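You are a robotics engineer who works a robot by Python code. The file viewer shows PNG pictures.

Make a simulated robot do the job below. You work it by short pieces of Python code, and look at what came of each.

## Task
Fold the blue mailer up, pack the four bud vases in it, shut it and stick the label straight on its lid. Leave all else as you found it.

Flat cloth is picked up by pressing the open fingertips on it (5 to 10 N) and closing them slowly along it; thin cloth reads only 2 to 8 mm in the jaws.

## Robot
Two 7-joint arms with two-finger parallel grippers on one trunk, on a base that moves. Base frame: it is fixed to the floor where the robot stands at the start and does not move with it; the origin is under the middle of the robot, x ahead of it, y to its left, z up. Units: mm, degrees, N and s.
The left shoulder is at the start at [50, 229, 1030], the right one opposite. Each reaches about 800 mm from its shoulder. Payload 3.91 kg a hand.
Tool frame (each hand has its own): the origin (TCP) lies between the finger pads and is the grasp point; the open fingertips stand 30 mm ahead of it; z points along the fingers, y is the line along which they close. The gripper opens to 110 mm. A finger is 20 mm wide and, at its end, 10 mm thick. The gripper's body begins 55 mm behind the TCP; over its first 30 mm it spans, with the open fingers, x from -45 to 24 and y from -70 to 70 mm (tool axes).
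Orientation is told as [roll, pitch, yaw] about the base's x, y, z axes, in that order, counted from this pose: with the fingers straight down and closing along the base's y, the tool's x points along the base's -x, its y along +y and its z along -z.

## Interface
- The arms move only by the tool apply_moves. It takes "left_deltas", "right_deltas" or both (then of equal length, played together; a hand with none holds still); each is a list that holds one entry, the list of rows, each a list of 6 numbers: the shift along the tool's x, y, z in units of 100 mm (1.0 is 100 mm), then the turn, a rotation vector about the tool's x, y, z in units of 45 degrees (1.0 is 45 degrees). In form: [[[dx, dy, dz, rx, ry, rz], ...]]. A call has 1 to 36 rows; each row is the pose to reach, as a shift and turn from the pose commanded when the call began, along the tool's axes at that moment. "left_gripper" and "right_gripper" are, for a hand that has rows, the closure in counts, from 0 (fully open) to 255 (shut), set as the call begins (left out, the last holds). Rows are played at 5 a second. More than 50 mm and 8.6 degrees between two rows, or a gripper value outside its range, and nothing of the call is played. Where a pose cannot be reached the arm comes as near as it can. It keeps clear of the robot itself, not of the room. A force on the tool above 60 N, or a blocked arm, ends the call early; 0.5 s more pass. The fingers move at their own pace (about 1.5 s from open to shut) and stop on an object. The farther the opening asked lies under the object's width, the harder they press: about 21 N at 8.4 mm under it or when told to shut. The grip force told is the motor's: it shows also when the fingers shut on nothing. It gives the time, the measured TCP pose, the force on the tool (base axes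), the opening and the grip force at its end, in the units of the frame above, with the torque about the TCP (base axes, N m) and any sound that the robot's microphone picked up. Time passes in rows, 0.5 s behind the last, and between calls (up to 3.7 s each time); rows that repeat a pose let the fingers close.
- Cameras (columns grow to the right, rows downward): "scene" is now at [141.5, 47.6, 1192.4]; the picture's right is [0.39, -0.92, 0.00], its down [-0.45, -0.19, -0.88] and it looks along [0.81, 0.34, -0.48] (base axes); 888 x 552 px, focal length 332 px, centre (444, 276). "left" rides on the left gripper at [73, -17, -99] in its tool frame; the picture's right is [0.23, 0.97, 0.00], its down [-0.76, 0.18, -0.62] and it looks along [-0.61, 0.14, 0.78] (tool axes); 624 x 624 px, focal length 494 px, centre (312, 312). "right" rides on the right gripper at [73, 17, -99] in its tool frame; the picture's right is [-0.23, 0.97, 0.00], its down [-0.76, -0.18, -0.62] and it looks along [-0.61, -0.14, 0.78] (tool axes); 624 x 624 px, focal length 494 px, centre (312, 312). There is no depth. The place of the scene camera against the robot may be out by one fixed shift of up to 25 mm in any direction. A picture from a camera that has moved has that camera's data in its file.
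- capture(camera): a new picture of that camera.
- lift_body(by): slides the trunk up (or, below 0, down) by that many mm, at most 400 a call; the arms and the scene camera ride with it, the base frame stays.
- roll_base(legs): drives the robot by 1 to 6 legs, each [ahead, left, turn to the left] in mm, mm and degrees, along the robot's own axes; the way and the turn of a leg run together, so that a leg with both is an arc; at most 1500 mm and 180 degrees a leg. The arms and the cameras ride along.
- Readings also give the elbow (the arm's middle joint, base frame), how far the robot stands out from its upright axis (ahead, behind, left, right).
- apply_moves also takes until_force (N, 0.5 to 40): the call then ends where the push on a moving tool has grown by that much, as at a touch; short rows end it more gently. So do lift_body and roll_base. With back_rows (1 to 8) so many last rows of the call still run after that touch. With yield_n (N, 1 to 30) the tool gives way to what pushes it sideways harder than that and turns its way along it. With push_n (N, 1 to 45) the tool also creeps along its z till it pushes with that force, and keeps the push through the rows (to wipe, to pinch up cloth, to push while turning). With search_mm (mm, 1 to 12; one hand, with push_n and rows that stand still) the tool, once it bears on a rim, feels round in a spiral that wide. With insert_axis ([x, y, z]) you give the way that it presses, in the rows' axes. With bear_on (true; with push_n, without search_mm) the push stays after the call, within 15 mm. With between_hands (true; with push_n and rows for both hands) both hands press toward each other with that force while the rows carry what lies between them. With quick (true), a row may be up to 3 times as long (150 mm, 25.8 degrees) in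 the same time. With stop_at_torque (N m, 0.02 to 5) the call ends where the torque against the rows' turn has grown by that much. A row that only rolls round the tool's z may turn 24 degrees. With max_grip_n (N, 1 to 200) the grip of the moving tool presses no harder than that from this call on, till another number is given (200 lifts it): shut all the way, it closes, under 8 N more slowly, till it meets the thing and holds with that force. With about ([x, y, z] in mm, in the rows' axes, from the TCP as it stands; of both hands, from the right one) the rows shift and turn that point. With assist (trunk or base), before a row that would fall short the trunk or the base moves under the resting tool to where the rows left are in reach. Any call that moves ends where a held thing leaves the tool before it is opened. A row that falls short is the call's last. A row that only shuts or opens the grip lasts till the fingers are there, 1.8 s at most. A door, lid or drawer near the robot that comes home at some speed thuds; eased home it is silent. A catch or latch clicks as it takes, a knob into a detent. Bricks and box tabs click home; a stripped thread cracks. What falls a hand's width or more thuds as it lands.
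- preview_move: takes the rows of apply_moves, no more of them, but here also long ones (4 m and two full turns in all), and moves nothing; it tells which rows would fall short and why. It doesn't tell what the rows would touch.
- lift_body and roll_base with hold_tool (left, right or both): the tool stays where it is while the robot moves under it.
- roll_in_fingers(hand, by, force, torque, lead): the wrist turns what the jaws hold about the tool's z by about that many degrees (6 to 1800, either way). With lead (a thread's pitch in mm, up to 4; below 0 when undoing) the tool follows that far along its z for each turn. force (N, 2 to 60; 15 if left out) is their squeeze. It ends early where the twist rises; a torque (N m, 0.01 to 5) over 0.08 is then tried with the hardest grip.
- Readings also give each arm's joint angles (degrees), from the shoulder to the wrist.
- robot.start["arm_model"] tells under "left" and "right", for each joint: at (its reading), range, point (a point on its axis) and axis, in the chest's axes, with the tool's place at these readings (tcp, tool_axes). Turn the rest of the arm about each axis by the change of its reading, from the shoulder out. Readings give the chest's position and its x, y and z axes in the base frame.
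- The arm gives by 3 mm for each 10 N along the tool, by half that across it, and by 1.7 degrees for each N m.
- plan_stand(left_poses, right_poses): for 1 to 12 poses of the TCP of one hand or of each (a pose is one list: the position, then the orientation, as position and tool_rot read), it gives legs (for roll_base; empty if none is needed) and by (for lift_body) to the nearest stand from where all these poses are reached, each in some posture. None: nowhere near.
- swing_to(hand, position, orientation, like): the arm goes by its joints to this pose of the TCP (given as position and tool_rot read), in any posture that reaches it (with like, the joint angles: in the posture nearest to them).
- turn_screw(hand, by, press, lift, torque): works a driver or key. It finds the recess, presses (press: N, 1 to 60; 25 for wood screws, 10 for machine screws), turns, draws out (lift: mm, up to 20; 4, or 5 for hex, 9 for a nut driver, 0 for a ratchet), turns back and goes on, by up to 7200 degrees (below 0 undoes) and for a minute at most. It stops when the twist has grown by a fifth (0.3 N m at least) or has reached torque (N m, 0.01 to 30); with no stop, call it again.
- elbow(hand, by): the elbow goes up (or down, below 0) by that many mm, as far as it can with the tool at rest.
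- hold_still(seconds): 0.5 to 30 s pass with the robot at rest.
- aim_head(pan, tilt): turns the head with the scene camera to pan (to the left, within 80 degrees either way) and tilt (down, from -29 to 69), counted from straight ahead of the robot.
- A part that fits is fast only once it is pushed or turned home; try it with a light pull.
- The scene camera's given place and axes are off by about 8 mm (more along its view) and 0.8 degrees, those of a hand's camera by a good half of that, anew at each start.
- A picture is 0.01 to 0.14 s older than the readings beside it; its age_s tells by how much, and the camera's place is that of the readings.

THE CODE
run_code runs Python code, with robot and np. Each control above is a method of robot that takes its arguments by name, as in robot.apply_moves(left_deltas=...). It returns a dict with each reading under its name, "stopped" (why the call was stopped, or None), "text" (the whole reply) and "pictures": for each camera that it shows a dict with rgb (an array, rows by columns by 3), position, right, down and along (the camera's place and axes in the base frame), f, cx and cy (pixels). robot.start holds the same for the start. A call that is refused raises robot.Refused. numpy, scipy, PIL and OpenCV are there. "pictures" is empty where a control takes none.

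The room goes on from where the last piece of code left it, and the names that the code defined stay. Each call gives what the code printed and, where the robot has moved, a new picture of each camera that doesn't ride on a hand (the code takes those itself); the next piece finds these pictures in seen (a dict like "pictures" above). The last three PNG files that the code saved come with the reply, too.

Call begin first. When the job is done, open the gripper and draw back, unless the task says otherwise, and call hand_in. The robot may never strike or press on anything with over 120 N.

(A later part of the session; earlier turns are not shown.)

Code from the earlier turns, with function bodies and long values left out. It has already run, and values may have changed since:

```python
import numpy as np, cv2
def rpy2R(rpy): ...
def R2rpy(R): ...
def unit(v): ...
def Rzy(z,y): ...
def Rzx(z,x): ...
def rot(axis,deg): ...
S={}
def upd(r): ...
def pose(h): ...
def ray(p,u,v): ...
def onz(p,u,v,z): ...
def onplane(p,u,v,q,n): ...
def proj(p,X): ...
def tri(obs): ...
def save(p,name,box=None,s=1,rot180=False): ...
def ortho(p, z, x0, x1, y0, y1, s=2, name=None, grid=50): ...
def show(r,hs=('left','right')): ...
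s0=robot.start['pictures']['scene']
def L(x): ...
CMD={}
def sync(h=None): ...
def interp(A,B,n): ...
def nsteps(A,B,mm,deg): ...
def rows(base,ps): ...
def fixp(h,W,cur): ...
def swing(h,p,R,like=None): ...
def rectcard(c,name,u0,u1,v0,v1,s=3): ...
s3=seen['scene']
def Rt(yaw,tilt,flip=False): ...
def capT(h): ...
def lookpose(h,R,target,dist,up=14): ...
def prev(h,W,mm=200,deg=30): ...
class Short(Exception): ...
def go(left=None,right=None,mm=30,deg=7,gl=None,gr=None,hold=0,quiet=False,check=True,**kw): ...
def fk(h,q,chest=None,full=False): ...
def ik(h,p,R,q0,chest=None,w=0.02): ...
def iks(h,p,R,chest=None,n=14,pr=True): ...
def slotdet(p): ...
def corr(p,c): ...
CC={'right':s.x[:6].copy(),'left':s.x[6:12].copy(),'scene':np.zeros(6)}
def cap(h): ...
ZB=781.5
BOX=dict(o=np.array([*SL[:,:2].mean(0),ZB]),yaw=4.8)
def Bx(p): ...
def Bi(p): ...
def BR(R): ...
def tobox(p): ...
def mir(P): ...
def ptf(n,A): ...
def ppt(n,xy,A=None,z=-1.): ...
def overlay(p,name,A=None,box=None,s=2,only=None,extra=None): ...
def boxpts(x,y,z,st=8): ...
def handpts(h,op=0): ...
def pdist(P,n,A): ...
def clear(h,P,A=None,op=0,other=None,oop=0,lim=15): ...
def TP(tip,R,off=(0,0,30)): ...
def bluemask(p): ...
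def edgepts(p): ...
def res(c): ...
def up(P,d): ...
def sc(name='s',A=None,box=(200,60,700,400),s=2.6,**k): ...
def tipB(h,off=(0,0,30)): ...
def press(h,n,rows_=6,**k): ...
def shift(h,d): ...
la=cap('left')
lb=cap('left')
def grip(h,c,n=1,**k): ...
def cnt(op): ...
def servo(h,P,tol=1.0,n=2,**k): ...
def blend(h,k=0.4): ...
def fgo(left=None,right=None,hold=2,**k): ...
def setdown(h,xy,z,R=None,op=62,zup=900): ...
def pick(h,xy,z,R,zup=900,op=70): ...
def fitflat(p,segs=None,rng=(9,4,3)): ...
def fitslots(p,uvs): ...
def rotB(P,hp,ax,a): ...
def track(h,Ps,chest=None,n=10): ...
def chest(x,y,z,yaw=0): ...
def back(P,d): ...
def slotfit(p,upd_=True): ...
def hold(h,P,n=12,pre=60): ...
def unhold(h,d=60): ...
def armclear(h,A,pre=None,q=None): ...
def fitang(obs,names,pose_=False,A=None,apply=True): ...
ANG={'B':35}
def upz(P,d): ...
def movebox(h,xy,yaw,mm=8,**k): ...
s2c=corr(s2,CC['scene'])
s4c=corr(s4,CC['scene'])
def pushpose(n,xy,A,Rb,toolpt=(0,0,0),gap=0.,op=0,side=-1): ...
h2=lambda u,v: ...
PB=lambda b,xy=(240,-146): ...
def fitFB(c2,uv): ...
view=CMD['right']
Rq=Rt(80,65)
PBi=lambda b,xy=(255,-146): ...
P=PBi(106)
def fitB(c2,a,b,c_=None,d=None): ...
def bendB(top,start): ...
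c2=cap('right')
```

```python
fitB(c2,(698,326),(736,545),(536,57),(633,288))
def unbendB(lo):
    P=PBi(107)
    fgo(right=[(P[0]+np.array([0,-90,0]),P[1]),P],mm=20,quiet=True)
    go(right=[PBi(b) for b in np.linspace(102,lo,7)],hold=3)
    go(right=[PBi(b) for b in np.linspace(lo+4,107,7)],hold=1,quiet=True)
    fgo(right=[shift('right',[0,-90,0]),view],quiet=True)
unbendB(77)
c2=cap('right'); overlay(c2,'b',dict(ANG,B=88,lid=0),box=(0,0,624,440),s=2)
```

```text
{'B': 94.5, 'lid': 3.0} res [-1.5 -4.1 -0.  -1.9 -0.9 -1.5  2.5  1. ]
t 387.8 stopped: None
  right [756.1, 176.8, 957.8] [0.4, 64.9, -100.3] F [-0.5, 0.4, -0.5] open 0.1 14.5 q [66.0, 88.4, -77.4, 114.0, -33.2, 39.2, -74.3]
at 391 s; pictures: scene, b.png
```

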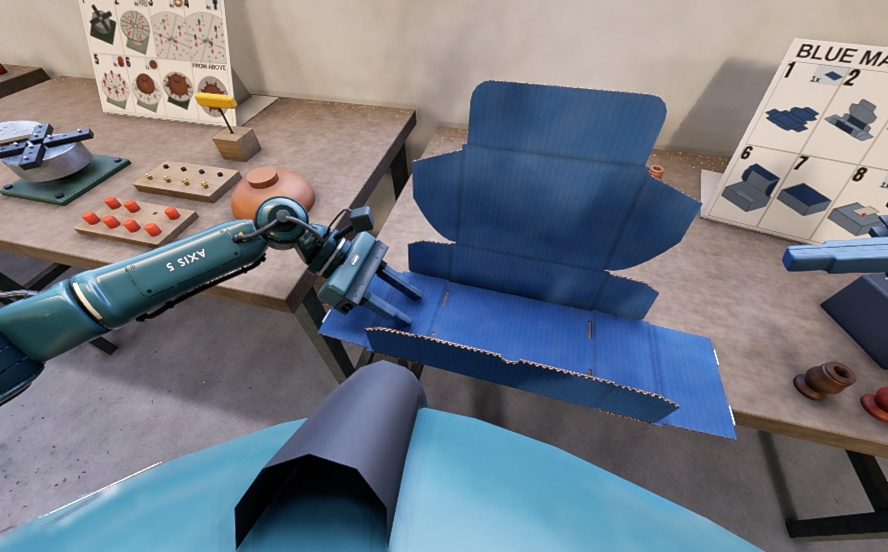

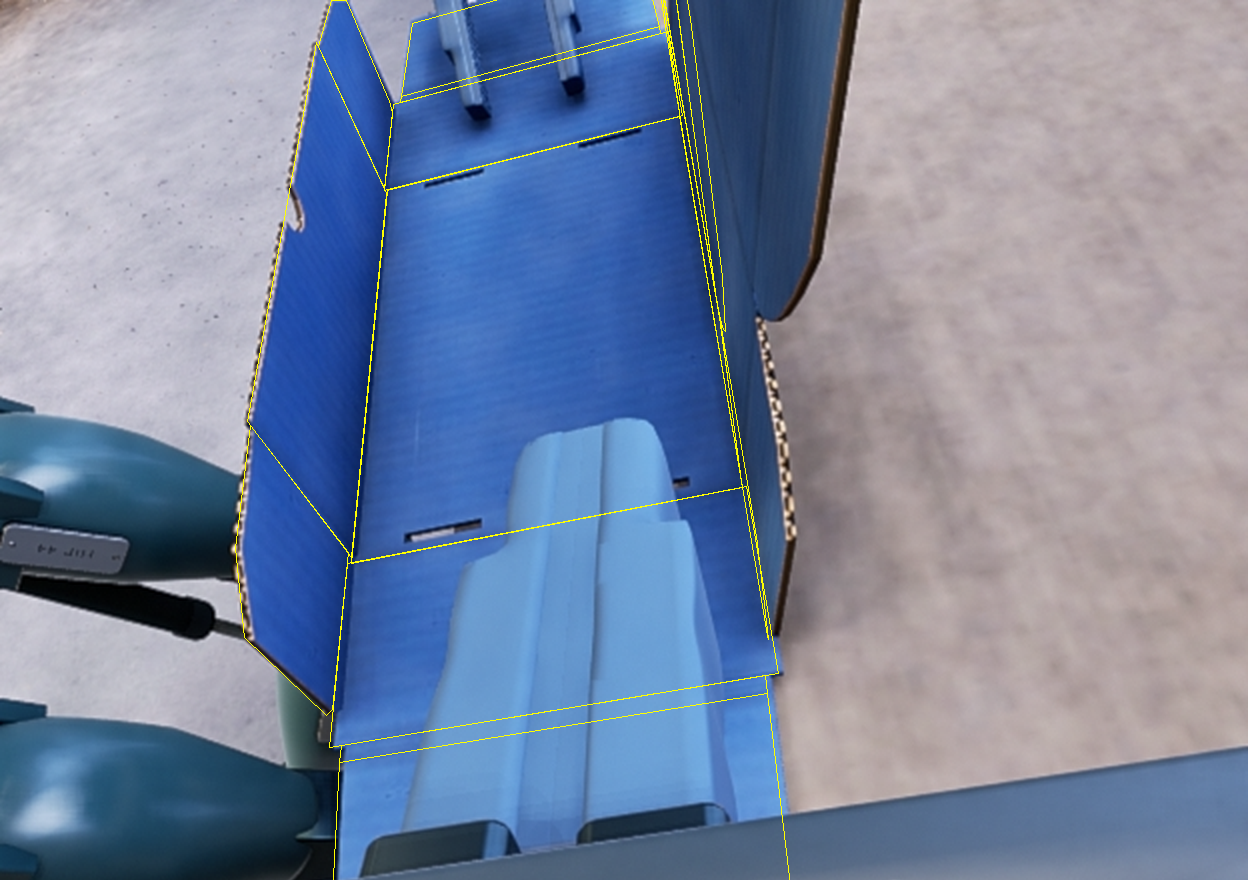

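```python
fitB(c2,(761,319),(792,537),d=(819,259))
def nudgeB(b,start=72):
    P=PB(start)
    fgo(right=[(P[0]+np.array([0,-80,0]),P[1]),P],mm=20,quiet=True)
    go(right=[PB(x) for x in np.linspace(start+3,b,6)],hold=3)
    go(right=[PB(x) for x in np.linspace(b-3,start,4)],hold=1,quiet=True)
    fgo(right=[shift('right',[0,-90,0]),view],quiet=True)
nudgeB(90,70)
c2=cap('right'); overlay(c2,'b',dict(ANG,B=88,lid=0),box=(0,0,624,440),s=2)
def earpose(n,a,hd,tilt=55,r=55,zz=42,gap=0):
    sx=1 if n[1]=='B' else -1; sy=1 if n[2]=='L' else -1
    A=dict(ANG); A[n]=a
    return pushpose(n,(sx*(77+zz),sy*(115.5+r)),A,Rt(hd,tilt),toolpt=(0,0,30),gap=gap),A
ANG.update(B=88,lid=0,F=90)
for a in (-15,0,30,60,90,110,127):
    P,A=earpose('eBR',a,np.interp(a,[0,40,127],[105,100,62])); print(a,P[0],clear('right',P,A,lim=22))
ANG['eBR']=90
for a in (-15,0,30,60,90,110,127):
    P,A=earpose('eFR',a,np.interp(a,[0,127],[65,75])); print(a,P[0],clear('right',P,A,lim=22))
ANG['eBR']=0
```

```text
{'B': 78.9, 'lid': 1.8} res [-0.1 -3.4  0.   1.   0.1  2.7]
t 395.8 stopped: None
  right [752.7, 177.8, 943.4] [-0.4, 65.2, -80.8] F [-0.5, -0.7, -0.2] open 0.1 14.4 q [72.5, 79.5, -83.3, 100.2, -28.1, 61.8, -87.7]
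-15 [772.3 135.  838.6] {'f:eBR': 0.5, 'zf': 31.7, 'zb': 52.0}
0 [754.4 128.9 839.2] {'f:eBR': 0.5, 'zf': 32.3, 'zb': 52.0}
30 [723.7 129.7 840.2] {'f:eBR': 0.5, 'zf': 33.3, 'zb': 53.0}
60 [694.  146.3 841.1] {'f:eBR': 0.5, 'BODY:fR': 8.5, 'zf': 34.2, 'zb': 54.0}
90 [675.6 175.3 841.6] {'BODY:eFR': 16.5, 'f:eBR': 0.5, 'zf': 34.7, 'zb': 55.0}
110 [673.1 197.5 841.6] {'BODY:eFR': -0.9, 'f:eBR': 0.5, 'BODY:fR': 21.3, 'zf': 34.7, 'zb': 55.0}
127 [675.5 213.1 841.4] {'BODY:F': 11.8, 'BODY:eFR': -0.8, 'f:eBR': 0.5, 'BODY:fR': 19.2, 'zf': 34.5, 'zb': 55.0}
-15 [543.2 137.8 839.7] {'f:eFR': 0.5, 'zf': 32.8, 'zb': 53.0}
0 [556.3 132.6 839.7] {'f:eFR': 0.5, 'zf': 32.8, 'zb': 53.0}
30 [587.2 133.1 839.7] {'f:eFR': 0.5, 'zf': 32.8, 'zb': 53.0}
60 [614.6 151.  839.7] {'f:eFR': 0.5, 'zf': 32.8, 'zb': 53.0}
90 [627.6 175.6 839.7] {'f:eFR': 0.5, 'zf': 32.8, 'zb': 53.0}
110 [629.2 192.9 839.7] {'f:eFR': 0.5, 'zf': 32.8, 'zb': 53.0}
127 [625.8 208.1 839.7] {'f:eFR': 0.5, 'zf': 32.8, 'zb': 53.0}
at 399 s; pictures: scene, b.png
```

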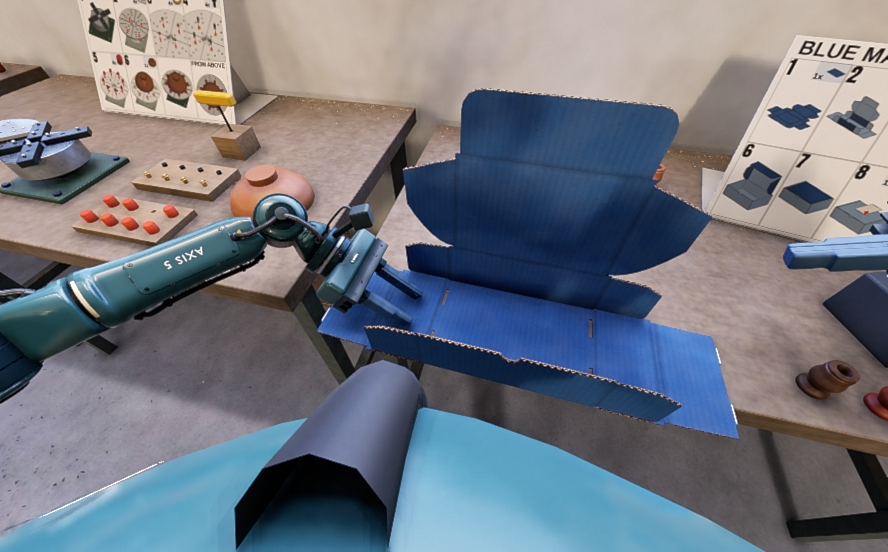

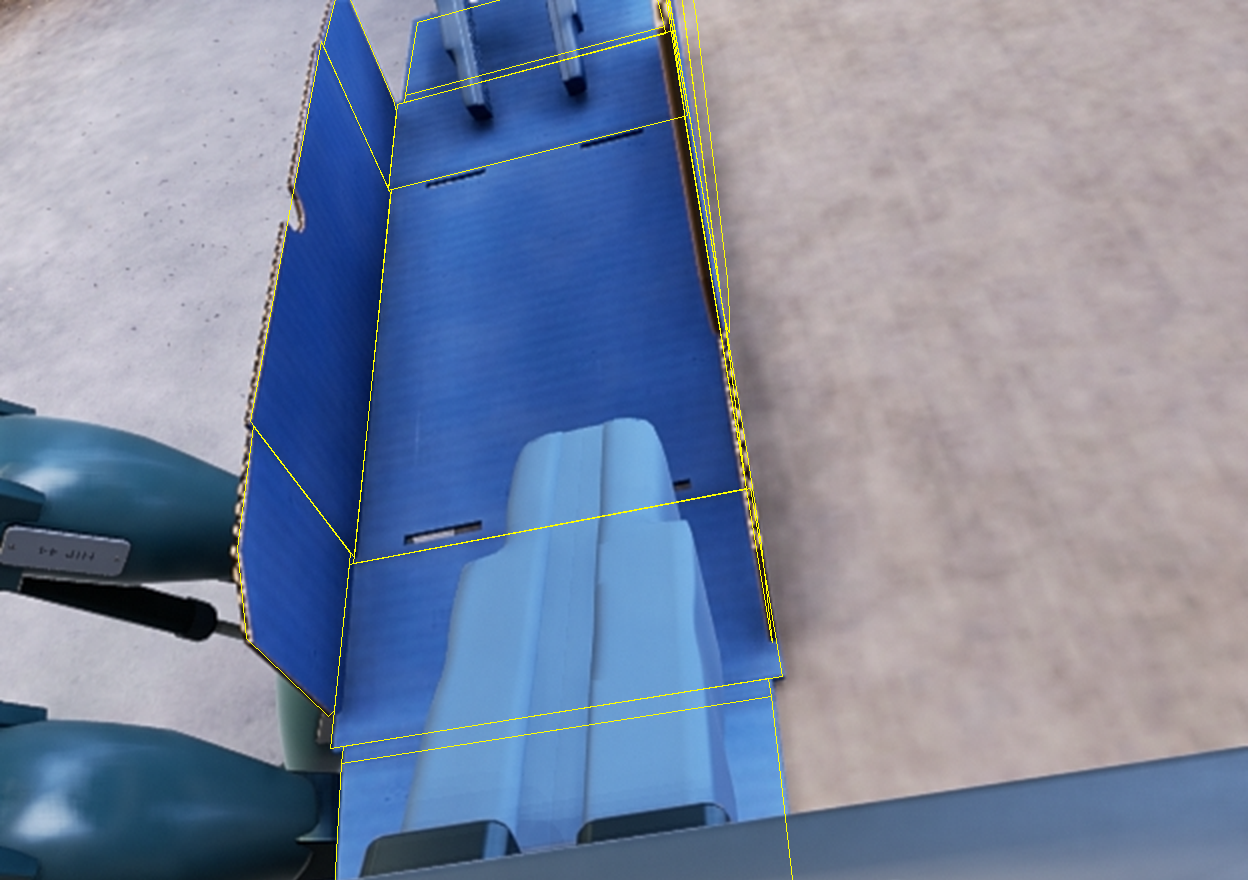

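```python
ANG.update(B=89,lid=2)
def earpath(n,angs,hds,tilt=66,zz=40):
    out=[]
    for a in angs:
        P,A=earpose(n,a,np.interp(a,[0,127],hds),tilt,zz=zz); out.append(P)
    return out
for a in (-15,0,30,60,90,110,127):
    P,A=earpose('eBR',a,np.interp(a,[0,127],[102,80]),66,zz=40); print(a,P[0],clear('right',P,dict(A,B=93),lim=22))
W=earpath('eBR',[-18]+list(range(-10,121,10))+[126],[102,80])
P=W[0]
fgo(right=[(P[0]+np.array([0,-50,80]),P[1]),back(P,45),P],mm=20); print(S['right_elbow'])
go(right=W[1:8],hold=1); 
go(right=W[8:],hold=5); print(S['left_force'])
c2=cap('right'); overlay(c2,'a',dict(ANG,eBR=126),box=(0,0,624,440),s=2)
go(right=earpath('eBR',[115,105,95,85,72],[102,80]),hold=1)
fgo(right=[back(CMD['right'],50),view],quiet=True)
c2=cap('right'); overlay(c2,'b',dict(ANG,eBR=90),box=(0,0,624,440),s=2)
```

```text
-15 [766.5 130.8 832.2] {'f:eBR': 0.5, 'zf': 29.4, 'zb': 32.0}
0 [752.3 125.8 832.5] {'f:eBR': 3.9, 'zf': 29.6, 'zb': 32.0}
30 [720.5 127.1 833. ] {'f:eBR': 3.5, 'zf': 30.2, 'zb': 33.0}
60 [692.6 144.8 833.4] {'f:eBR': 2.3, 'zf': 30.6, 'zb': 33.0}
90 [678.1 174.9 833.7] {'f:eBR': 0.5, 'BODY:fR': 9.2, 'zf': 30.8, 'zb': 33.0}
110 [677.4 192.9 833.6] {'BODY:eFR': 18.3, 'f:eBR': -0.7, 'BODY:fR': 2.2, 'zf': 30.8, 'zb': 33.0}
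127 [680.8 206.9 833.6] {'BODY:eFR': 15.5, 'f:eBR': -0.4, 'BODY:fR': 1.2, 'zf': 30.7, 'zb': 33.0}
t 401.8 stopped: None
  right [773.5, 133.9, 832.1] [0.0, 65.8, -78.8] F [0.5, 0.0, -0.5] open 0.1 14.3 q [56.8, 72.0, -80.9, 80.9, -24.7, 68.9, -107.4]
[553.6, -131.5, 1030.4]
t 403.6 stopped: None
  right [703.5, 133.1, 834.7] [-0.1, 66.0, -87.8] F [3.5, -8.7, 3.4] open 0.1 14.7 q [49.0, 86.9, -82.0, 103.7, -17.9, 50.9, -111.6]
  !! err right [ 2.6 -4.1  1.4] 0.4
t 406.2 stopped: None
  right [680.6, 205.2, 835.3] [0.2, 65.9, -100.7] F [-0.3, -1.8, -0.1] open 0.1 14.8 q [45.7, 86.3, -83.0, 121.2, -14.5, 21.3, -109.8]
[-0.1, 0.1, 22.9]
t 407.7 stopped: None
  right [684.7, 154.9, 833.7] [-0.1, 66.2, -91.4] F [-0.5, -0.3, 0.4] open 0.1 14.6 q [45.7, 88.7, -81.4, 111.3, -15.9, 41.6, -112.6]
at 410 s; pictures: scene, a.png, b.png
```

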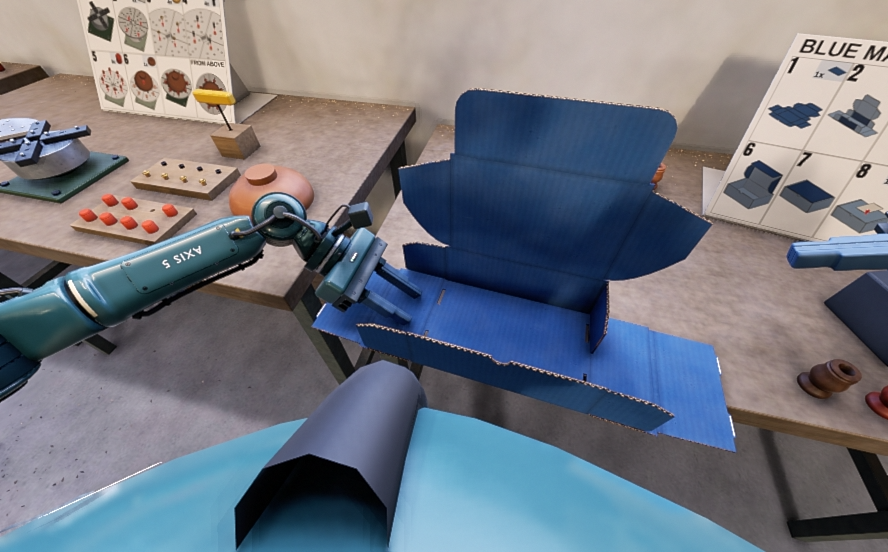

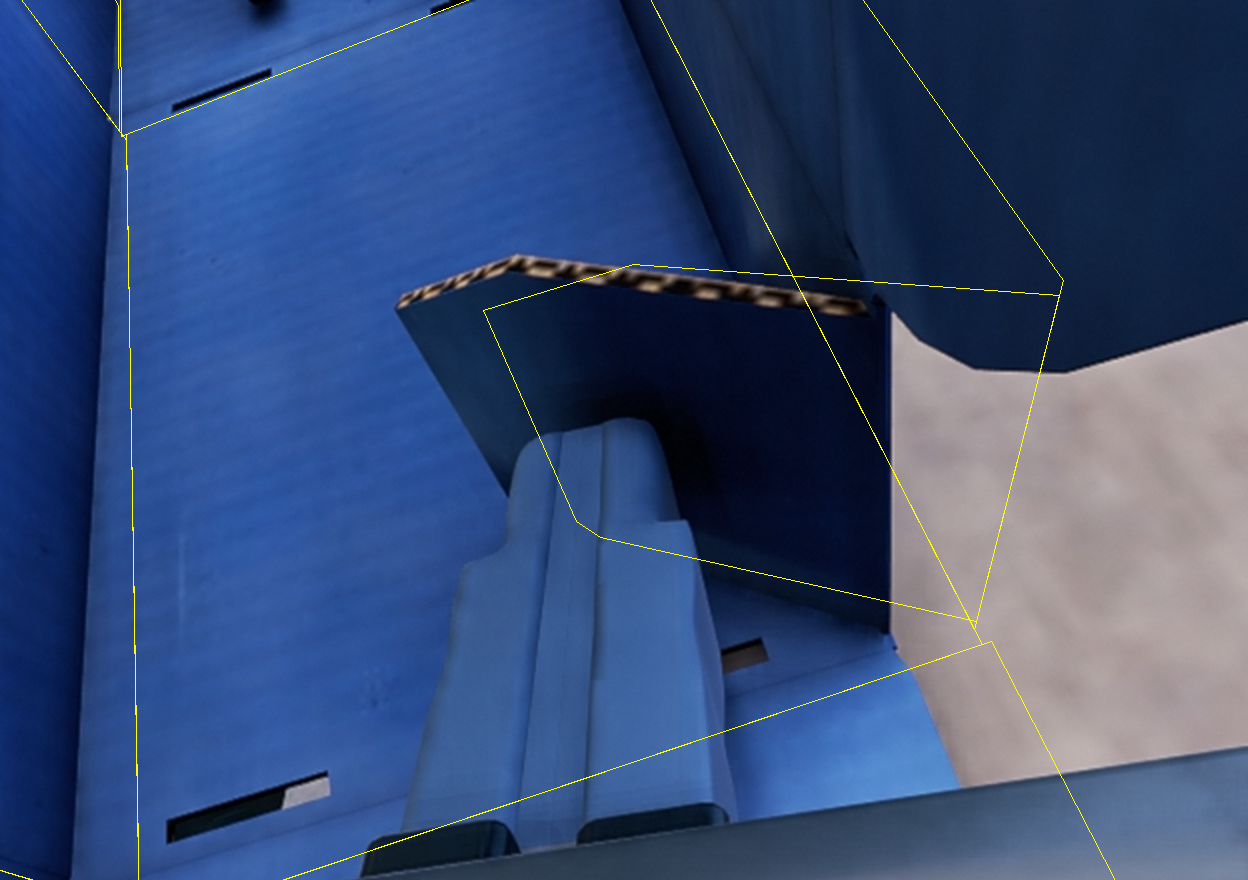

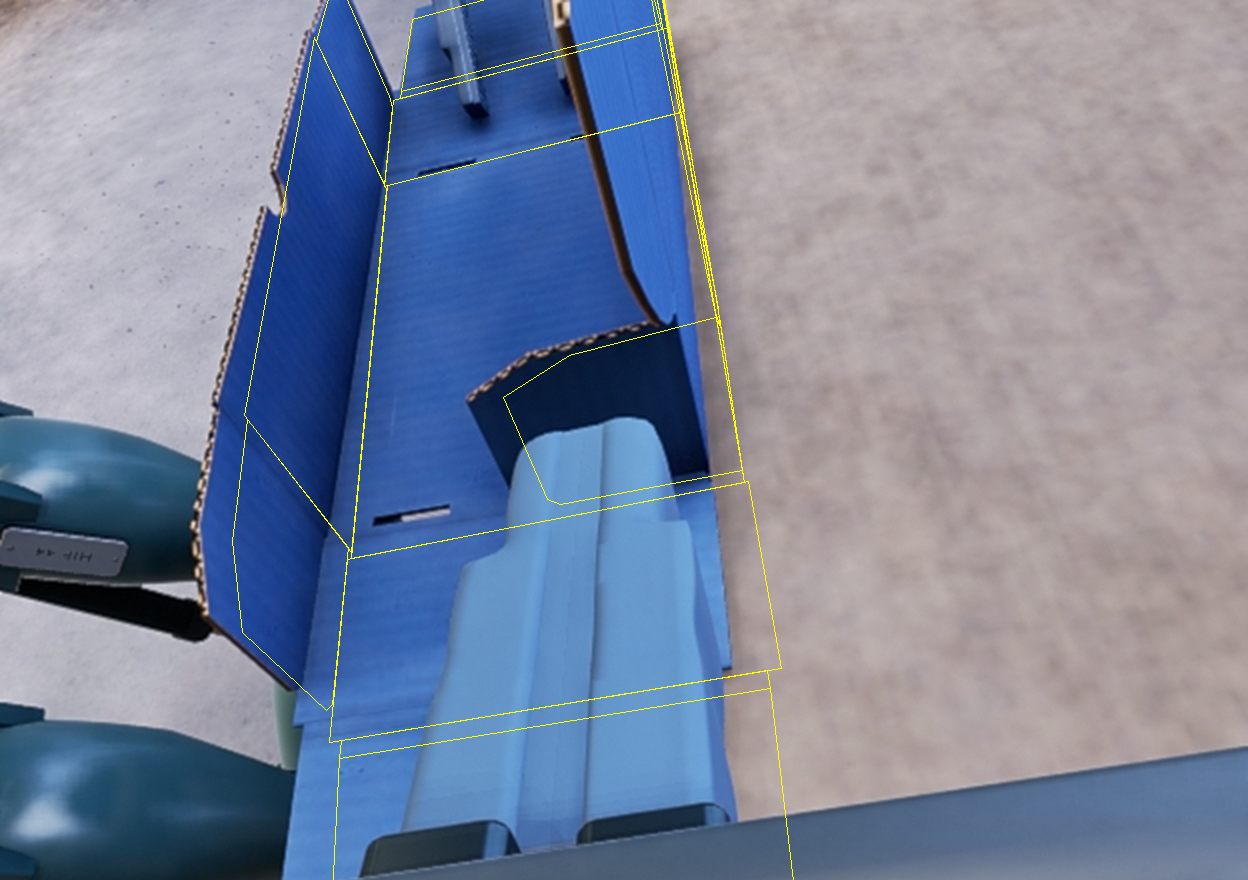

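```python
ANG['eBR']=90
fitang([(c2,'base',(-40.6,-112),h2(412,515)),(c2,'base',(-40.6,112),h2(447,168)),(c2,'oR',(78.5,-197),h2(731,668)),(c2,'oR',(-78.5,-197),h2(294,723)),(c2,'B',(155,-115.5),h2(676,318)),(c2,'eBR',(138,-188),h2(470,399)),(c2,'eBR',(150,-163),h2(530,354)),(c2,'eFR',(-138,-188),h2(204,616)),(c2,'fR',(220,-176.5),h2(626,273)),(c2,'fR',(274,-176.5),h2(562,25))],['B','F','eBR','lid'],pose_=True)
def earpath(n,angs,hds,tilt=55,zs=(16,34)):
    return [earpose(n,a,np.interp(a,[0,127],hds),tilt,zz=np.interp(a,[0,127],zs))[0] for a in angs]
for a in (-15,0,30,60,90,110,127):
    P=earpath('eFR',[a],[65,75])[0]; print(a,P[0],clear('right',P,dict(ANG,eFR=a),lim=22))
W=earpath('eFR',[-18]+list(range(-10,121,10))+[126],[65,75]); P=W[0]
fgo(right=[up(back(P,45),90),back(P,45),P],mm=25); print(S['right_elbow'])
r=go(right=W[1:],hold=5,until_force=4.5); print(S['left_force'])
c2=cap('right'); overlay(c2,'a',dict(ANG,eFR=126),box=(0,0,624,440),s=2)
```

```text
{'B': 89.5, 'F': 90.5, 'eBR': 87.8, 'lid': 1.8, 'x': 651.1, 'y': 331.2, 'yaw': -2.8} res [ 0.1  0.6  0.4  0.2  1.1 -1.3 -1.   0.3 -0.4 -3.2 -1.3 -0.5 -0.   0.8
 -0.1 -1.8  3.7  1.1 -0.3  0.4]
-15 [527.5 149.6 813.9] {'f:eFR': 0.5, 'zf': 7.0, 'zb': 27.0}
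0 [541.7 143.5 813.8] {'f:eFR': 0.5, 'f:oR': 8.2, 'zf': 6.9, 'zb': 27.0}
30 [572.6 143.  817.8] {'f:eFR': 0.5, 'f:oR': 10.9, 'zf': 10.9, 'zb': 31.0}
60 [600.6 159.8 821.9] {'f:eFR': 0.5, 'zf': 15.0, 'zb': 35.0}
90 [614.5 183.9 826. ] {'f:eFR': 0.5, 'zf': 19.1, 'zb': 39.0}
110 [616.9 201.1 828.8] {'f:eFR': 0.5, 'zf': 21.9, 'zb': 42.0}
127 [614.1 216.4 831.3] {'f:eFR': 0.5, 'zf': 24.4, 'zb': 44.0}
Traceback (most recent call last):
  File "code62", line 9, in <module>
    fgo(right=[up(back(P,45),90),back(P,45),P],mm=25); print(S['right_elbow'])
    ~~~^^^^^^^^^^^^^^^^^^^^^^^^^^^^^^^^^^^^^^^^^^^^^^
  File "code31", line 6, in fgo
    r=go(left=left,right=right,hold=hold,**k)
  File "code13", line 19, in go
    if 'short' in t or 'out of reach' in t: raise Short(t)
                                            ^^^^^^^^^^^^^^
Short: right hand would fall short: row 7, 8, 9, 10, 11, 12, 13, 14, 15, 16, 17 (row 7: joint 4 at its end (1 is at the shoulder); short by 13.0 mm and 2.0 degrees; the last pose is in reach with the trunk moved by 50.0 mm; with assist the robot looks for a place from which the rows are in reach)
at 410 s; pictures: scene
```

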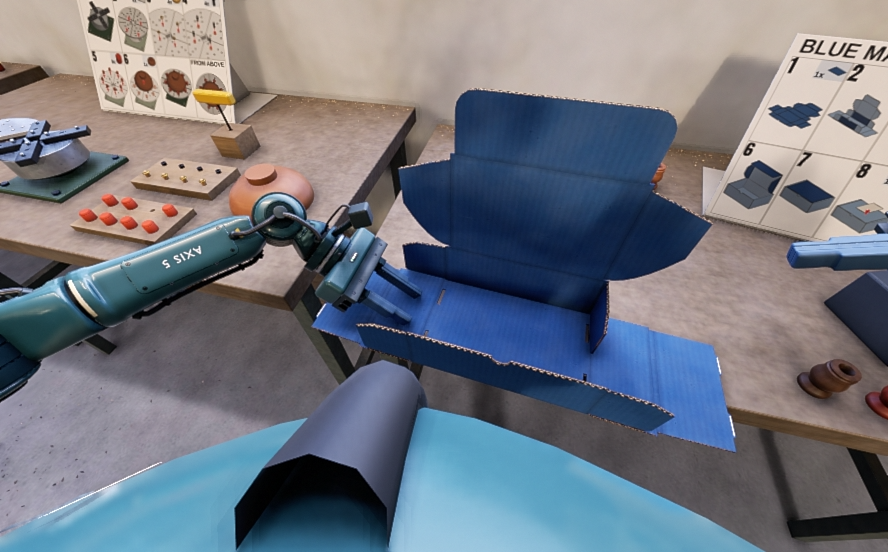

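```python
def stand(x,y,yaw,z=None):
    x0,y0,h0=S['robot x, y, heading']; a=np.radians(h0); d=np.array([x-x0,y-y0]); legs=[]
    if np.linalg.norm(d)>4: legs.append([float(d[0]*np.cos(a)+d[1]*np.sin(a)),float(-d[0]*np.sin(a)+d[1]*np.cos(a)),0])
    if abs(yaw-h0)>1: legs.append([0,0,float(yaw-h0)])
    if legs:
        r=upd(robot.roll_base(legs=legs))
        if r['stopped']: print(r['stopped'])
    if z is not None and abs(z-S['chest position'][2])>8: r=upd(robot.lift_body(by=float(z-S['chest position'][2]))); print(r['stopped'])
    sync(); print('stand',S['robot x, y, heading'],S['chest position'],pose('left')[0],pose('right')[0])
unhold('left',120)
stand(185,310,15)
HO=TP([15,165,0],Rt(-90,45),(-10,0,30)); print(clear('left',HO,op=40,lim=25))
hold('left',HO,17,pre=100)
fgo(right=[up(back(P,45),90),back(P,45),P],mm=25); print(S['right_elbow'])
r=go(right=W[1:],hold=5,until_force=4.5); print(S['left_force'])
c2=cap('right'); overlay(c2,'a',dict(ANG,eFR=126),box=(0,0,624,440),s=2)
```

```text
!! err left [-1.3  0.2 -8.4] 0.9
stand [188.6, 312.1, 15.0] [186.3, 312.0, 1090.3] [570.7 482.5 920.3] [626.   22.6 966.9]
{'f:oL': 0.0, 'BODY:fL': 14.3, 'zf': 0.0, 'zb': 35.0}
  >> ["stopped in row 8 (left hand): the force on the tool changed by as much as was asked; the commanded pose now lies on the row's line, as far along as the tool got"]
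t 419.6 stopped: None
  left [677.5, 504.7, 810.7] [-0.2, 45.5, 87.1] F [-0.3, 7.6, 16.7] open 39.8 0.0 q [62.2, 24.9, -66.9, 64.1, -72.4, 76.7, -79.6]
Traceback (most recent call last):
  File "code63", line 15, in <module>
    fgo(right=[up(back(P,45),90),back(P,45),P],mm=25); print(S['right_elbow'])
    ~~~^^^^^^^^^^^^^^^^^^^^^^^^^^^^^^^^^^^^^^^^^^^^^^
  File "code31", line 6, in fgo
    r=go(left=left,right=right,hold=hold,**k)
  File "code13", line 19, in go
    if 'short' in t or 'out of reach' in t: raise Short(t)
                                            ^^^^^^^^^^^^^^
Short: right hand would fall short: row 7, 8, 9, 10 (row 7: joint 4 at its end (1 is at the shoulder); short by 23.0 mm and 4.0 degrees; another posture of the arm reaches the last pose; with assist the robot looks for a place from which the rows are in reach)
at 420 s; pictures: scene
```

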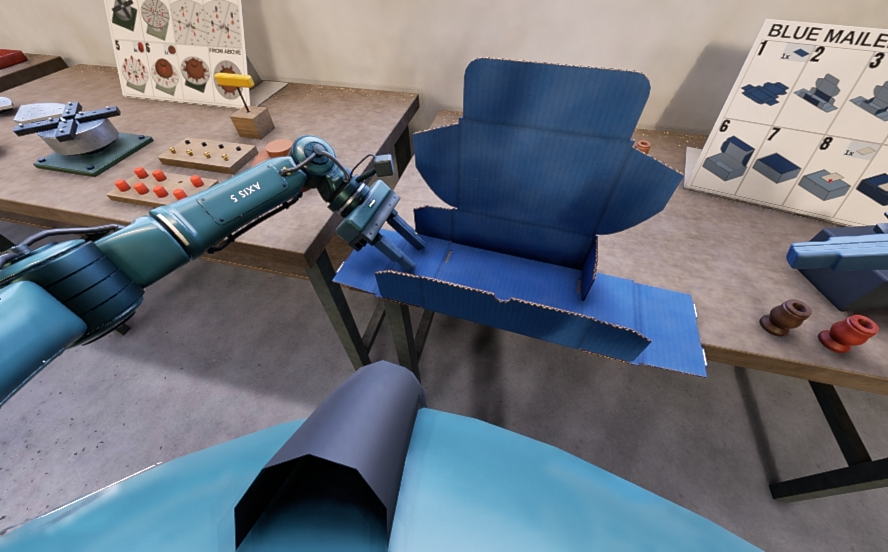

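```python
W=earpath('eFR',[-16]+list(range(-10,121,10))+[126],[82,78]); P=W[0]
fgo(right=[(P[0]+np.array([20,-110,70]),P[1]),(P[0]+np.array([0,-60,15]),P[1]),P],mm=25); print(S['right_elbow'])
r=go(right=W[1:],hold=5,until_force=4.5); print(S['left_force'])
c2=cap('right'); overlay(c2,'a',dict(ANG,eFR=126),box=(0,0,624,440),s=2)
```

```text
t 422.5 stopped: None
  right [528.3, 148.0, 813.7] [0.2, 55.2, -100.5] F [0.3, 0.5, 0.2] open 0.1 14.3 q [39.5, 97.3, -84.6, 131.5, -30.6, 16.4, -100.1]
[365.6, -195.7, 1107.8]
t 429.6 stopped: None
  right [615.4, 213.6, 831.0] [0.3, 54.9, -104.4] F [0.7, -0.9, -0.2] open 0.1 13.9 q [48.5, 80.3, -77.5, 123.7, -77.3, 19.8, -41.4]
[-0.4, -0.6, 23.1]
at 430 s; pictures: scene, a.png
```

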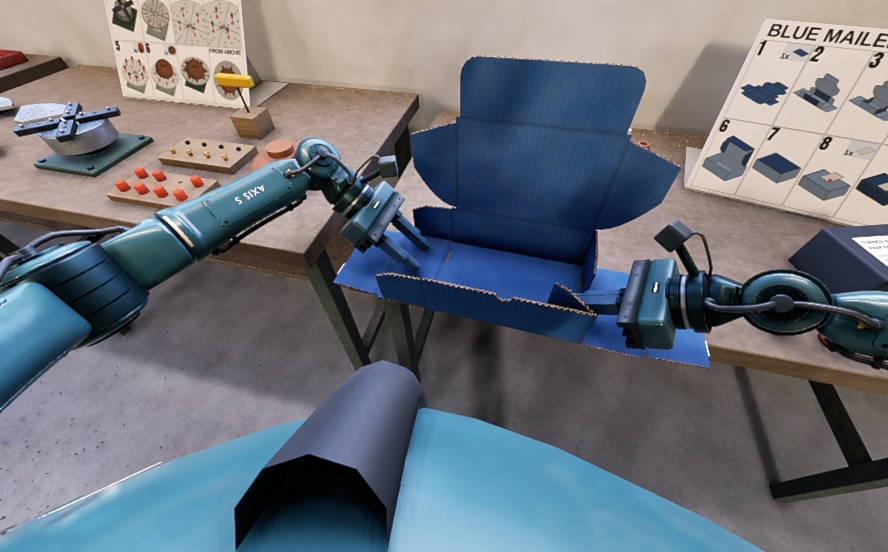

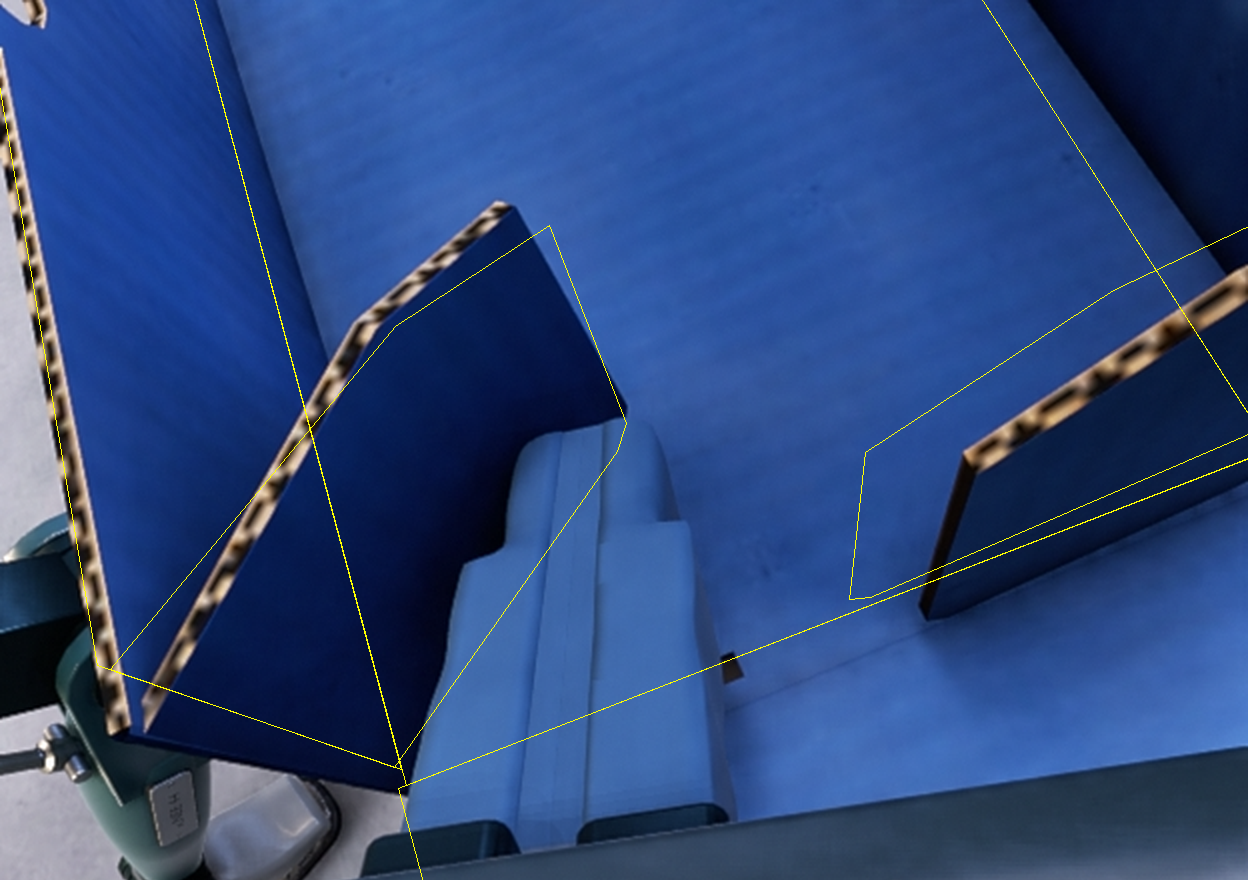

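```python
go(right=earpath('eFR',[115,105,95,85,70],[82,78]),hold=1)
view=lookpose('right',Rt(90,60),Bx([0,-105,40]),330)
fgo(right=[back(CMD['right'],50),view],gr=0,hold=5)
c2=cap('right'); overlay(c2,'b',dict(ANG,eFR=90),box=(0,0,624,440),s=2)
```

```text
t 430.9 stopped: None
  right [610.2, 166.1, 822.7] [0.4, 55.2, -102.8] F [-0.9, -0.4, 0.9] open 0.1 14.4 q [41.6, 87.2, -73.7, 121.0, -49.5, 22.2, -72.5]
t 433.4 stopped: None
  right [660.0, 81.6, 974.0] [0.1, 60.1, -90.1] F [0.2, -0.5, 0.8] open 109.3 0.1 q [52.3, 92.6, -57.7, 102.9, -30.2, 64.9, -81.4]
at 433 s; pictures: scene, b.png
```

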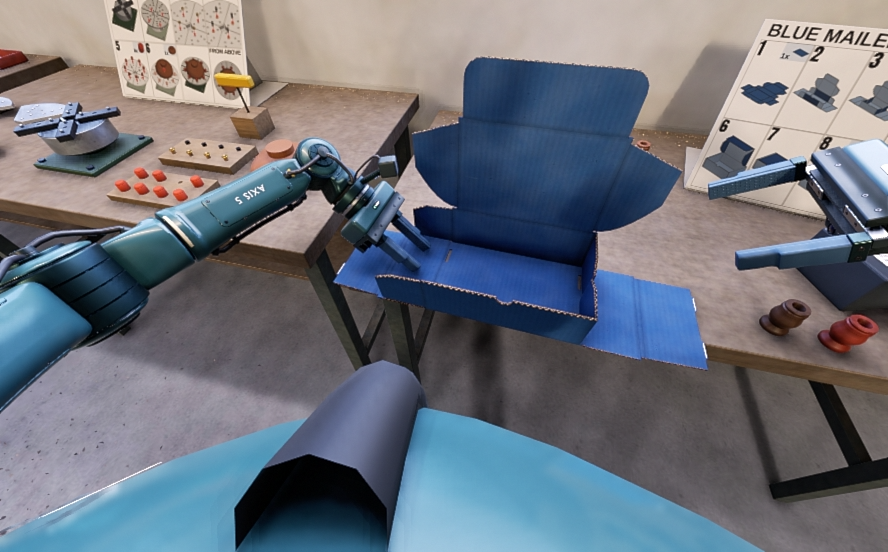

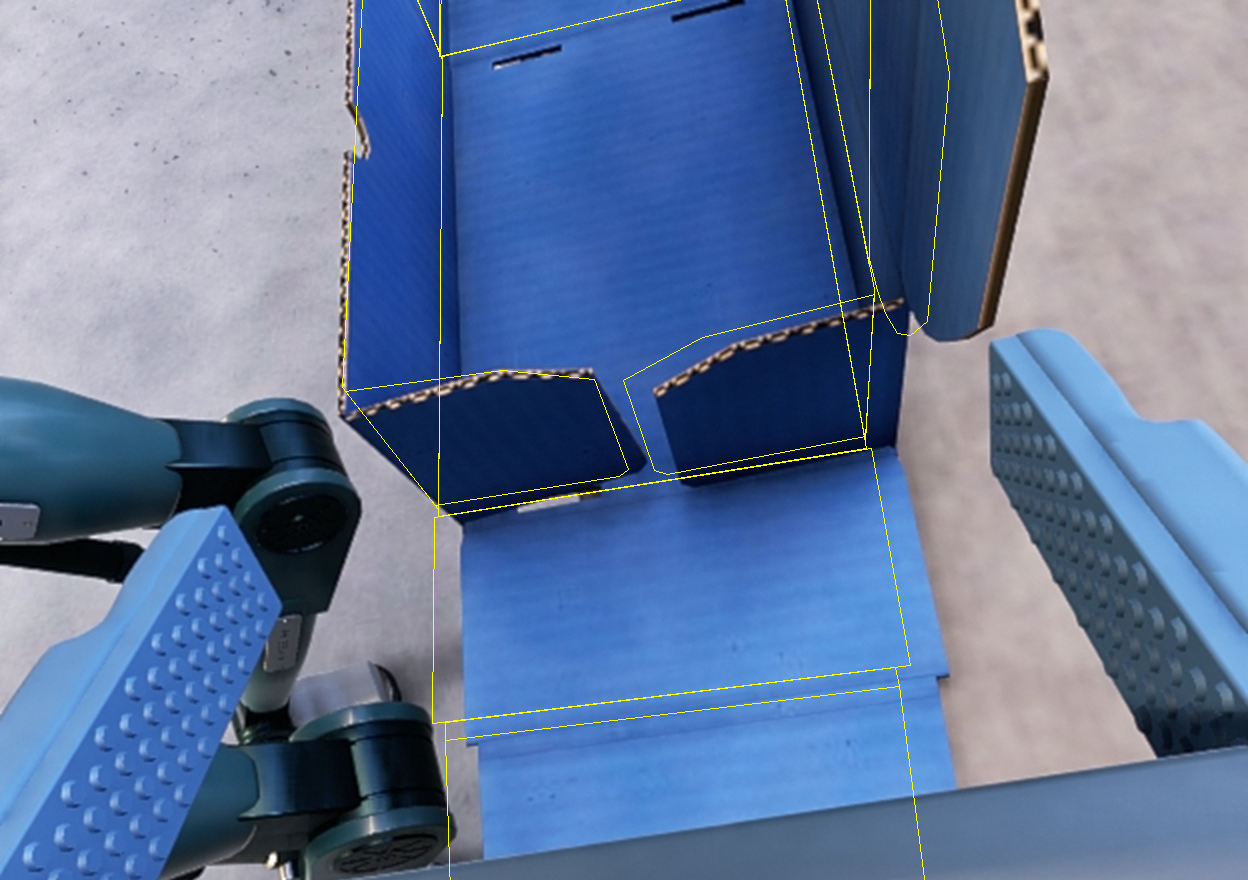

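```python
ANG['eFR']=95
fitang([(c2,'base',(40.6,112),h2(708,11)),(c2,'base',(-40.6,112),h2(528,57)),(c2,'oR',(78.5,-197),h2(948,676)),(c2,'oR',(-78.5,-197),h2(467,744)),(c2,'B',(155,-115.5),h2(908,298)),(c2,'eBR',(138,-188),h2(657,392)),(c2,'eBR',(150,-163),h2(738,346)),(c2,'eFR',(-138,-188),h2(592,372)),(c2,'eFR',(-150,-163),h2(502,375)),(c2,'F',(-155,-115.5),h2(343,418)),(c2,'fR',(220,-176.5),h2(988,325)),(c2,'fR',(274,-176.5),h2(1036,75))],['B','F','eBR','eFR','lid'],pose_=True)
s3c=corr(s3,CC['scene'])
print('knob',tri([(s3c,163,241),(s4c,130,218),(s2c,-22,318)][:2]),tri([(s4c,130,218),(corr(s0,CC['scene']),291,216)]))
for uv in [(206,237),(97,262),(150,281),(185,265)]: print(onz(s4c,*uv,830))
print(onz(lb,845-624,800-440,830),onz(lb,790-624,712-440,835),onz(la,112,720-440,835))
```

```text
{'B': 90.1, 'F': 83.7, 'eBR': 88.0, 'eFR': 92.1, 'lid': 1.2, 'x': 657.0, 'y': 325.0, 'yaw': -1.2} res [-0.2  0.2 -0.6  0.3  1.8 -2.1 -0.5 -0.6  0.8 -1.6 -0.8 -0.1 -1.2  0.6
  1.2  0.2 -1.8 -0.4 -0.1 -3.1  0.9  1.4 -0.   0.8]
knob (array([793.6, 784.8, 897.9]), [0.3, 0.3]) (array([812.4, 805.5, 882.9]), [1.9, 1.9])
[824.5 725.3 830. ]
[768.8 872.9 830. ]
[729.1 765.3 830. ]
[761.  728.6 830. ]
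[745.3 762.1 830. ] [794.9 723.7 835. ] [753.7 745.1 835. ]
at 433 s; pictures: none, as the robot has not moved
```

```python
unhold('left',130)
fgo(right=[(np.array([640,150,1000.]),Rt(85,20))],gr=cnt(30),quiet=True)
stand(200,345,-8)
fgo(left=[lookpose('left',Rt(-90,55),Bx([0,105,40]),330)],gl=0,hold=4)
c=cap('left'); overlay(c,'a',box=(0,0,624,440),s=2)
HR=TP([-5,-50,0],Rt(90,0)); print(clear('right',HR,op=30,lim=25))
def earpath(n,angs,hds,tilt=52,zs=(16,30)):
    return [earpose(n,a,np.interp(a,[0,127],hds),tilt,zz=np.interp(a,[0,127],zs))[0] for a in angs]
for n,hds in (('eBL',[-102,-78]),('eFL',[-82,-78])):
    for a in (-15,0,30,60,90,110,127):
        P=earpath(n,[a],hds)[0]; print(n,a,P[0],clear('left',P,dict(ANG,**{n:a}),lim=22,other=HR,oop=30))
    track('left',earpath(n,range(-15,130,20),hds),n=4)
```

```text
!! err left [-2.6 -2.9 -8.3] 0.4
stand [199.1, 343.7, -7.9] [197.7, 344.1, 1090.5] [723.2 332.  933.1] [ 553.6   18.2 1000.4]
t 448.8 stopped: None
  left [672.6, 558.3, 987.0] [-0.1, 55.1, 89.9] F [0.2, -0.4, -0.1] open 109.9 0.1 q [54.8, 73.7, -46.6, 100.1, -49.5, 72.9, -63.3]
{'f:base': 0.0, 'BODY:F': 12.6, 'BODY:B': 13.3, 'BODY:eFR': 19.5, 'BODY:eBR': 22.5, 'BODY:lid': 10.1, 'BODY:fR': 15.7, 'zf': 0.0, 'zb': 85.0}
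eBL -15 [773.7 509.9 815. ] {'f:eBL': 0.4, 'zf': 7.2, 'zb': 32.0, 'hands': 150.0}
eBL 0 [756.2 516.6 815. ] {'f:eBL': 0.5, 'f:oL': 7.8, 'zf': 7.1, 'zb': 32.0, 'hands': 150.0}
eBL 30 [724.5 516.9 818.3] {'f:eBL': 0.5, 'f:oL': 10.4, 'BODY:fL': 17.0, 'zf': 10.4, 'zb': 35.0, 'hands': 142.0}
eBL 60 [696.1 501.1 821.5] {'f:eBL': 0.5, 'BODY:fL': 1.5, 'zf': 13.7, 'zb': 38.0, 'hands': 124.0}
eBL 90 [680.  472.2 824.8] {'f:eBL': 0.5, 'BODY:fL': 9.1, 'zf': 17.0, 'zb': 42.0, 'hands': 94.0}
eBL 110 [678.1 453.6 827. ] {'BODY:eFL': 19.2, 'f:eBL': 0.5, 'BODY:fL': 11.1, 'zf': 19.2, 'zb': 44.0, 'hands': 75.0}
eBL 127 [680.7 439.1 828.9] {'BODY:eFL': 17.0, 'f:eBL': 0.5, 'BODY:lid': 20.1, 'BODY:fL': 2.7, 'zf': 21.0, 'zb': 46.0, 'hands': 61.0}
   left [ 67.  43. -77.  55. -49.  78. -97.] -> [ 47.  59. -62. 105. -77.  43. -47.] minmargin 37 maxerr 0.0 elbow z 978
   left [ 56.  39. -53.  55. 113. -86.  88.] -> [ 35.  54. -45. 105.  95. -52. 134.] minmargin 29 maxerr 0.0 elbow z 938
   left [ 47.  30. -24.  55.  90. -98.  91.] -> [ 35.  54. -45. 105.  95. -52. 134.] minmargin 27 maxerr 0.0 elbow z 938
eFL -15 [544.4 514.  811.1] {'f:eFL': -0.1, 'zf': 3.2, 'zb': 28.0, 'hands': 151.0}
eFL 0 [562.1 521.  813. ] {'f:eFL': 0.5, 'f:oL': 9.1, 'zf': 5.2, 'zb': 30.0, 'hands': 153.0}
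eFL 30 [593.6 519.8 819.9] {'f:eFL': 0.5, 'zf': 12.0, 'zb': 37.0, 'hands': 146.0}
eFL 60 [618.9 501.8 826.1] {'f:eFL': 0.5, 'zf': 18.2, 'zb': 43.0, 'hands': 124.0}
eFL 90 [630.4 473.8 830.8] {'f:eFL': 0.5, 'zf': 22.9, 'zb': 48.0, 'hands': 97.0}
eFL 110 [630.3 456.4 833. ] {'f:eFL': 0.5, 'zf': 25.2, 'zb': 50.0, 'hands': 81.0}
eFL 127 [625.3 441.3 834.4] {'f:eFL': 0.5, 'zf': 26.6, 'zb': 51.0, 'hands': 68.0}
   left [ -1.  83. -30. 126. 115. -33. 113.] -> [ 32.  63. -49. 118.  94. -44. 141.] minmargin 18 maxerr 0.0 elbow z 967
   left [-18.  72.  -8. 126. -76.  44. -61.] -> [ 40.  66. -60. 118. -83.  39. -40.] minmargin 18 maxerr 0.0 elbow z 989
   left [ 16.  85. -49. 126. -62.  31. -70.] -> [ 40.  66. -60. 118. -83.  39. -40.] minmargin 18 maxerr 0.0 elbow z 989
at 449 s; pictures: scene, a.png
```

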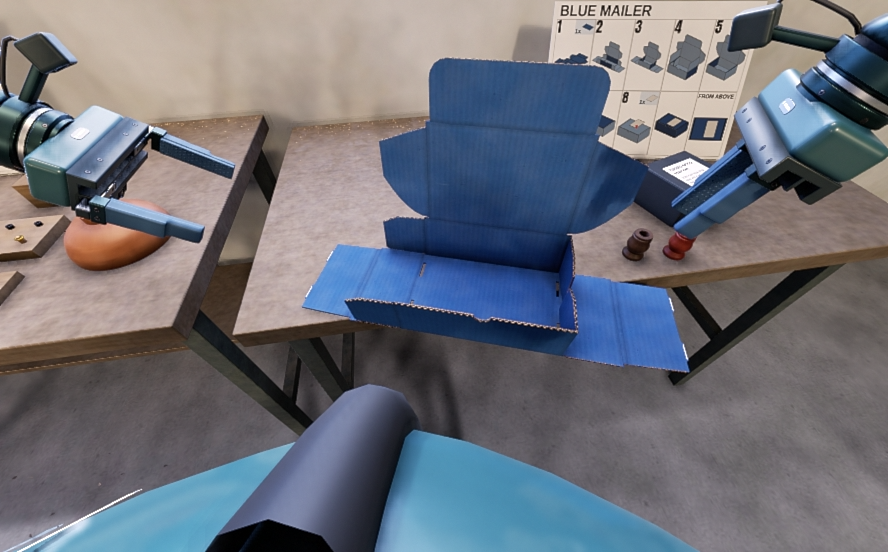

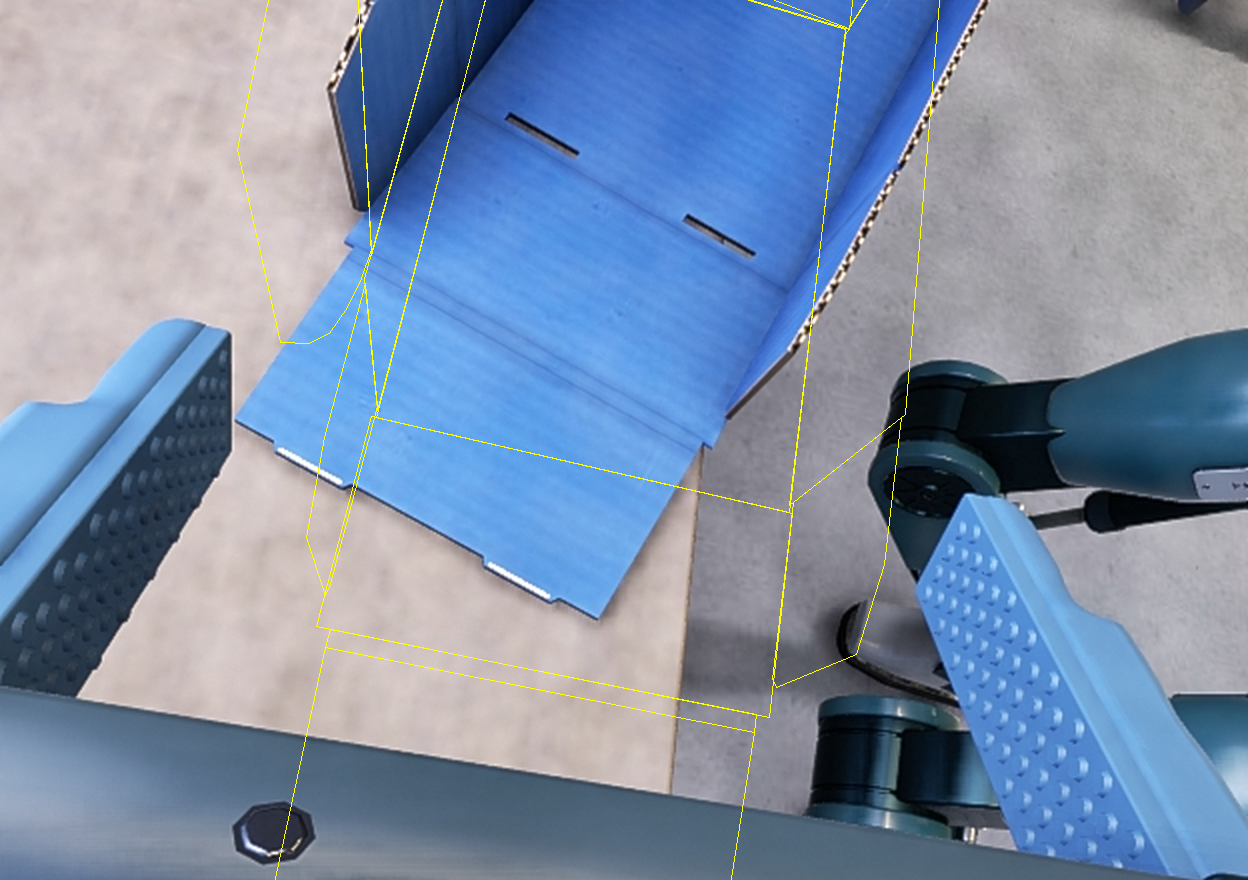

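```python
p=cap('scene')
BOX.update(o=np.array([640,220,ZB]),yaw=-20)
fitang([(c,'base',(40.6,112),h2(542,135)),(c,'base',(-40.6,112),h2(719,236)),(c,'oL',(78.5,197),h2(345,242)),(c,'oL',(-78.5,197),h2(712,446)),(c,'iL',(71,280),h2(237,420)),(c,'iL',(-71,280),h2(599,618)),(c,'eBL',(138,188),h2(332,92)),(c,'eFL',(-138,188),h2(795,348))],['B','F'],pose_=True)
overlay(p,'a',box=(250,30,750,430),s=2.6)
def edge(y): return 612+(598-y)*0.0235
for xy in [(0,0),(20,0),(40,0),(40,60),(77,-118),(-77,118)]:
    w=Bx([*xy,0]); print(xy,w,'inside edge by',round(w[0]-edge(w[1])))
```

```text
{'B': 84.8, 'F': 83.3, 'x': 624.9, 'y': 212.2, 'yaw': -18.6} res [-0.  -0.2  0.4 -0.6 -0.4 -1.2  1.8 -0.5 -0.9  1.4  0.1  1.1  0.3 -0.7
 -0.4  0.6]
(0, 0) [624.9 212.2 781.5] inside edge by 4
(20, 0) [643.9 205.8 781.5] inside edge by 23
(40, 0) [662.8 199.4 781.5] inside edge by 41
(40, 60) [682.  256.3 781.5] inside edge by 62
(77, -118) [660.2  75.8 781.5] inside edge by 36
(-77, 118) [589.7 348.6 781.5] inside edge by -28
at 449 s; pictures: a.png
```

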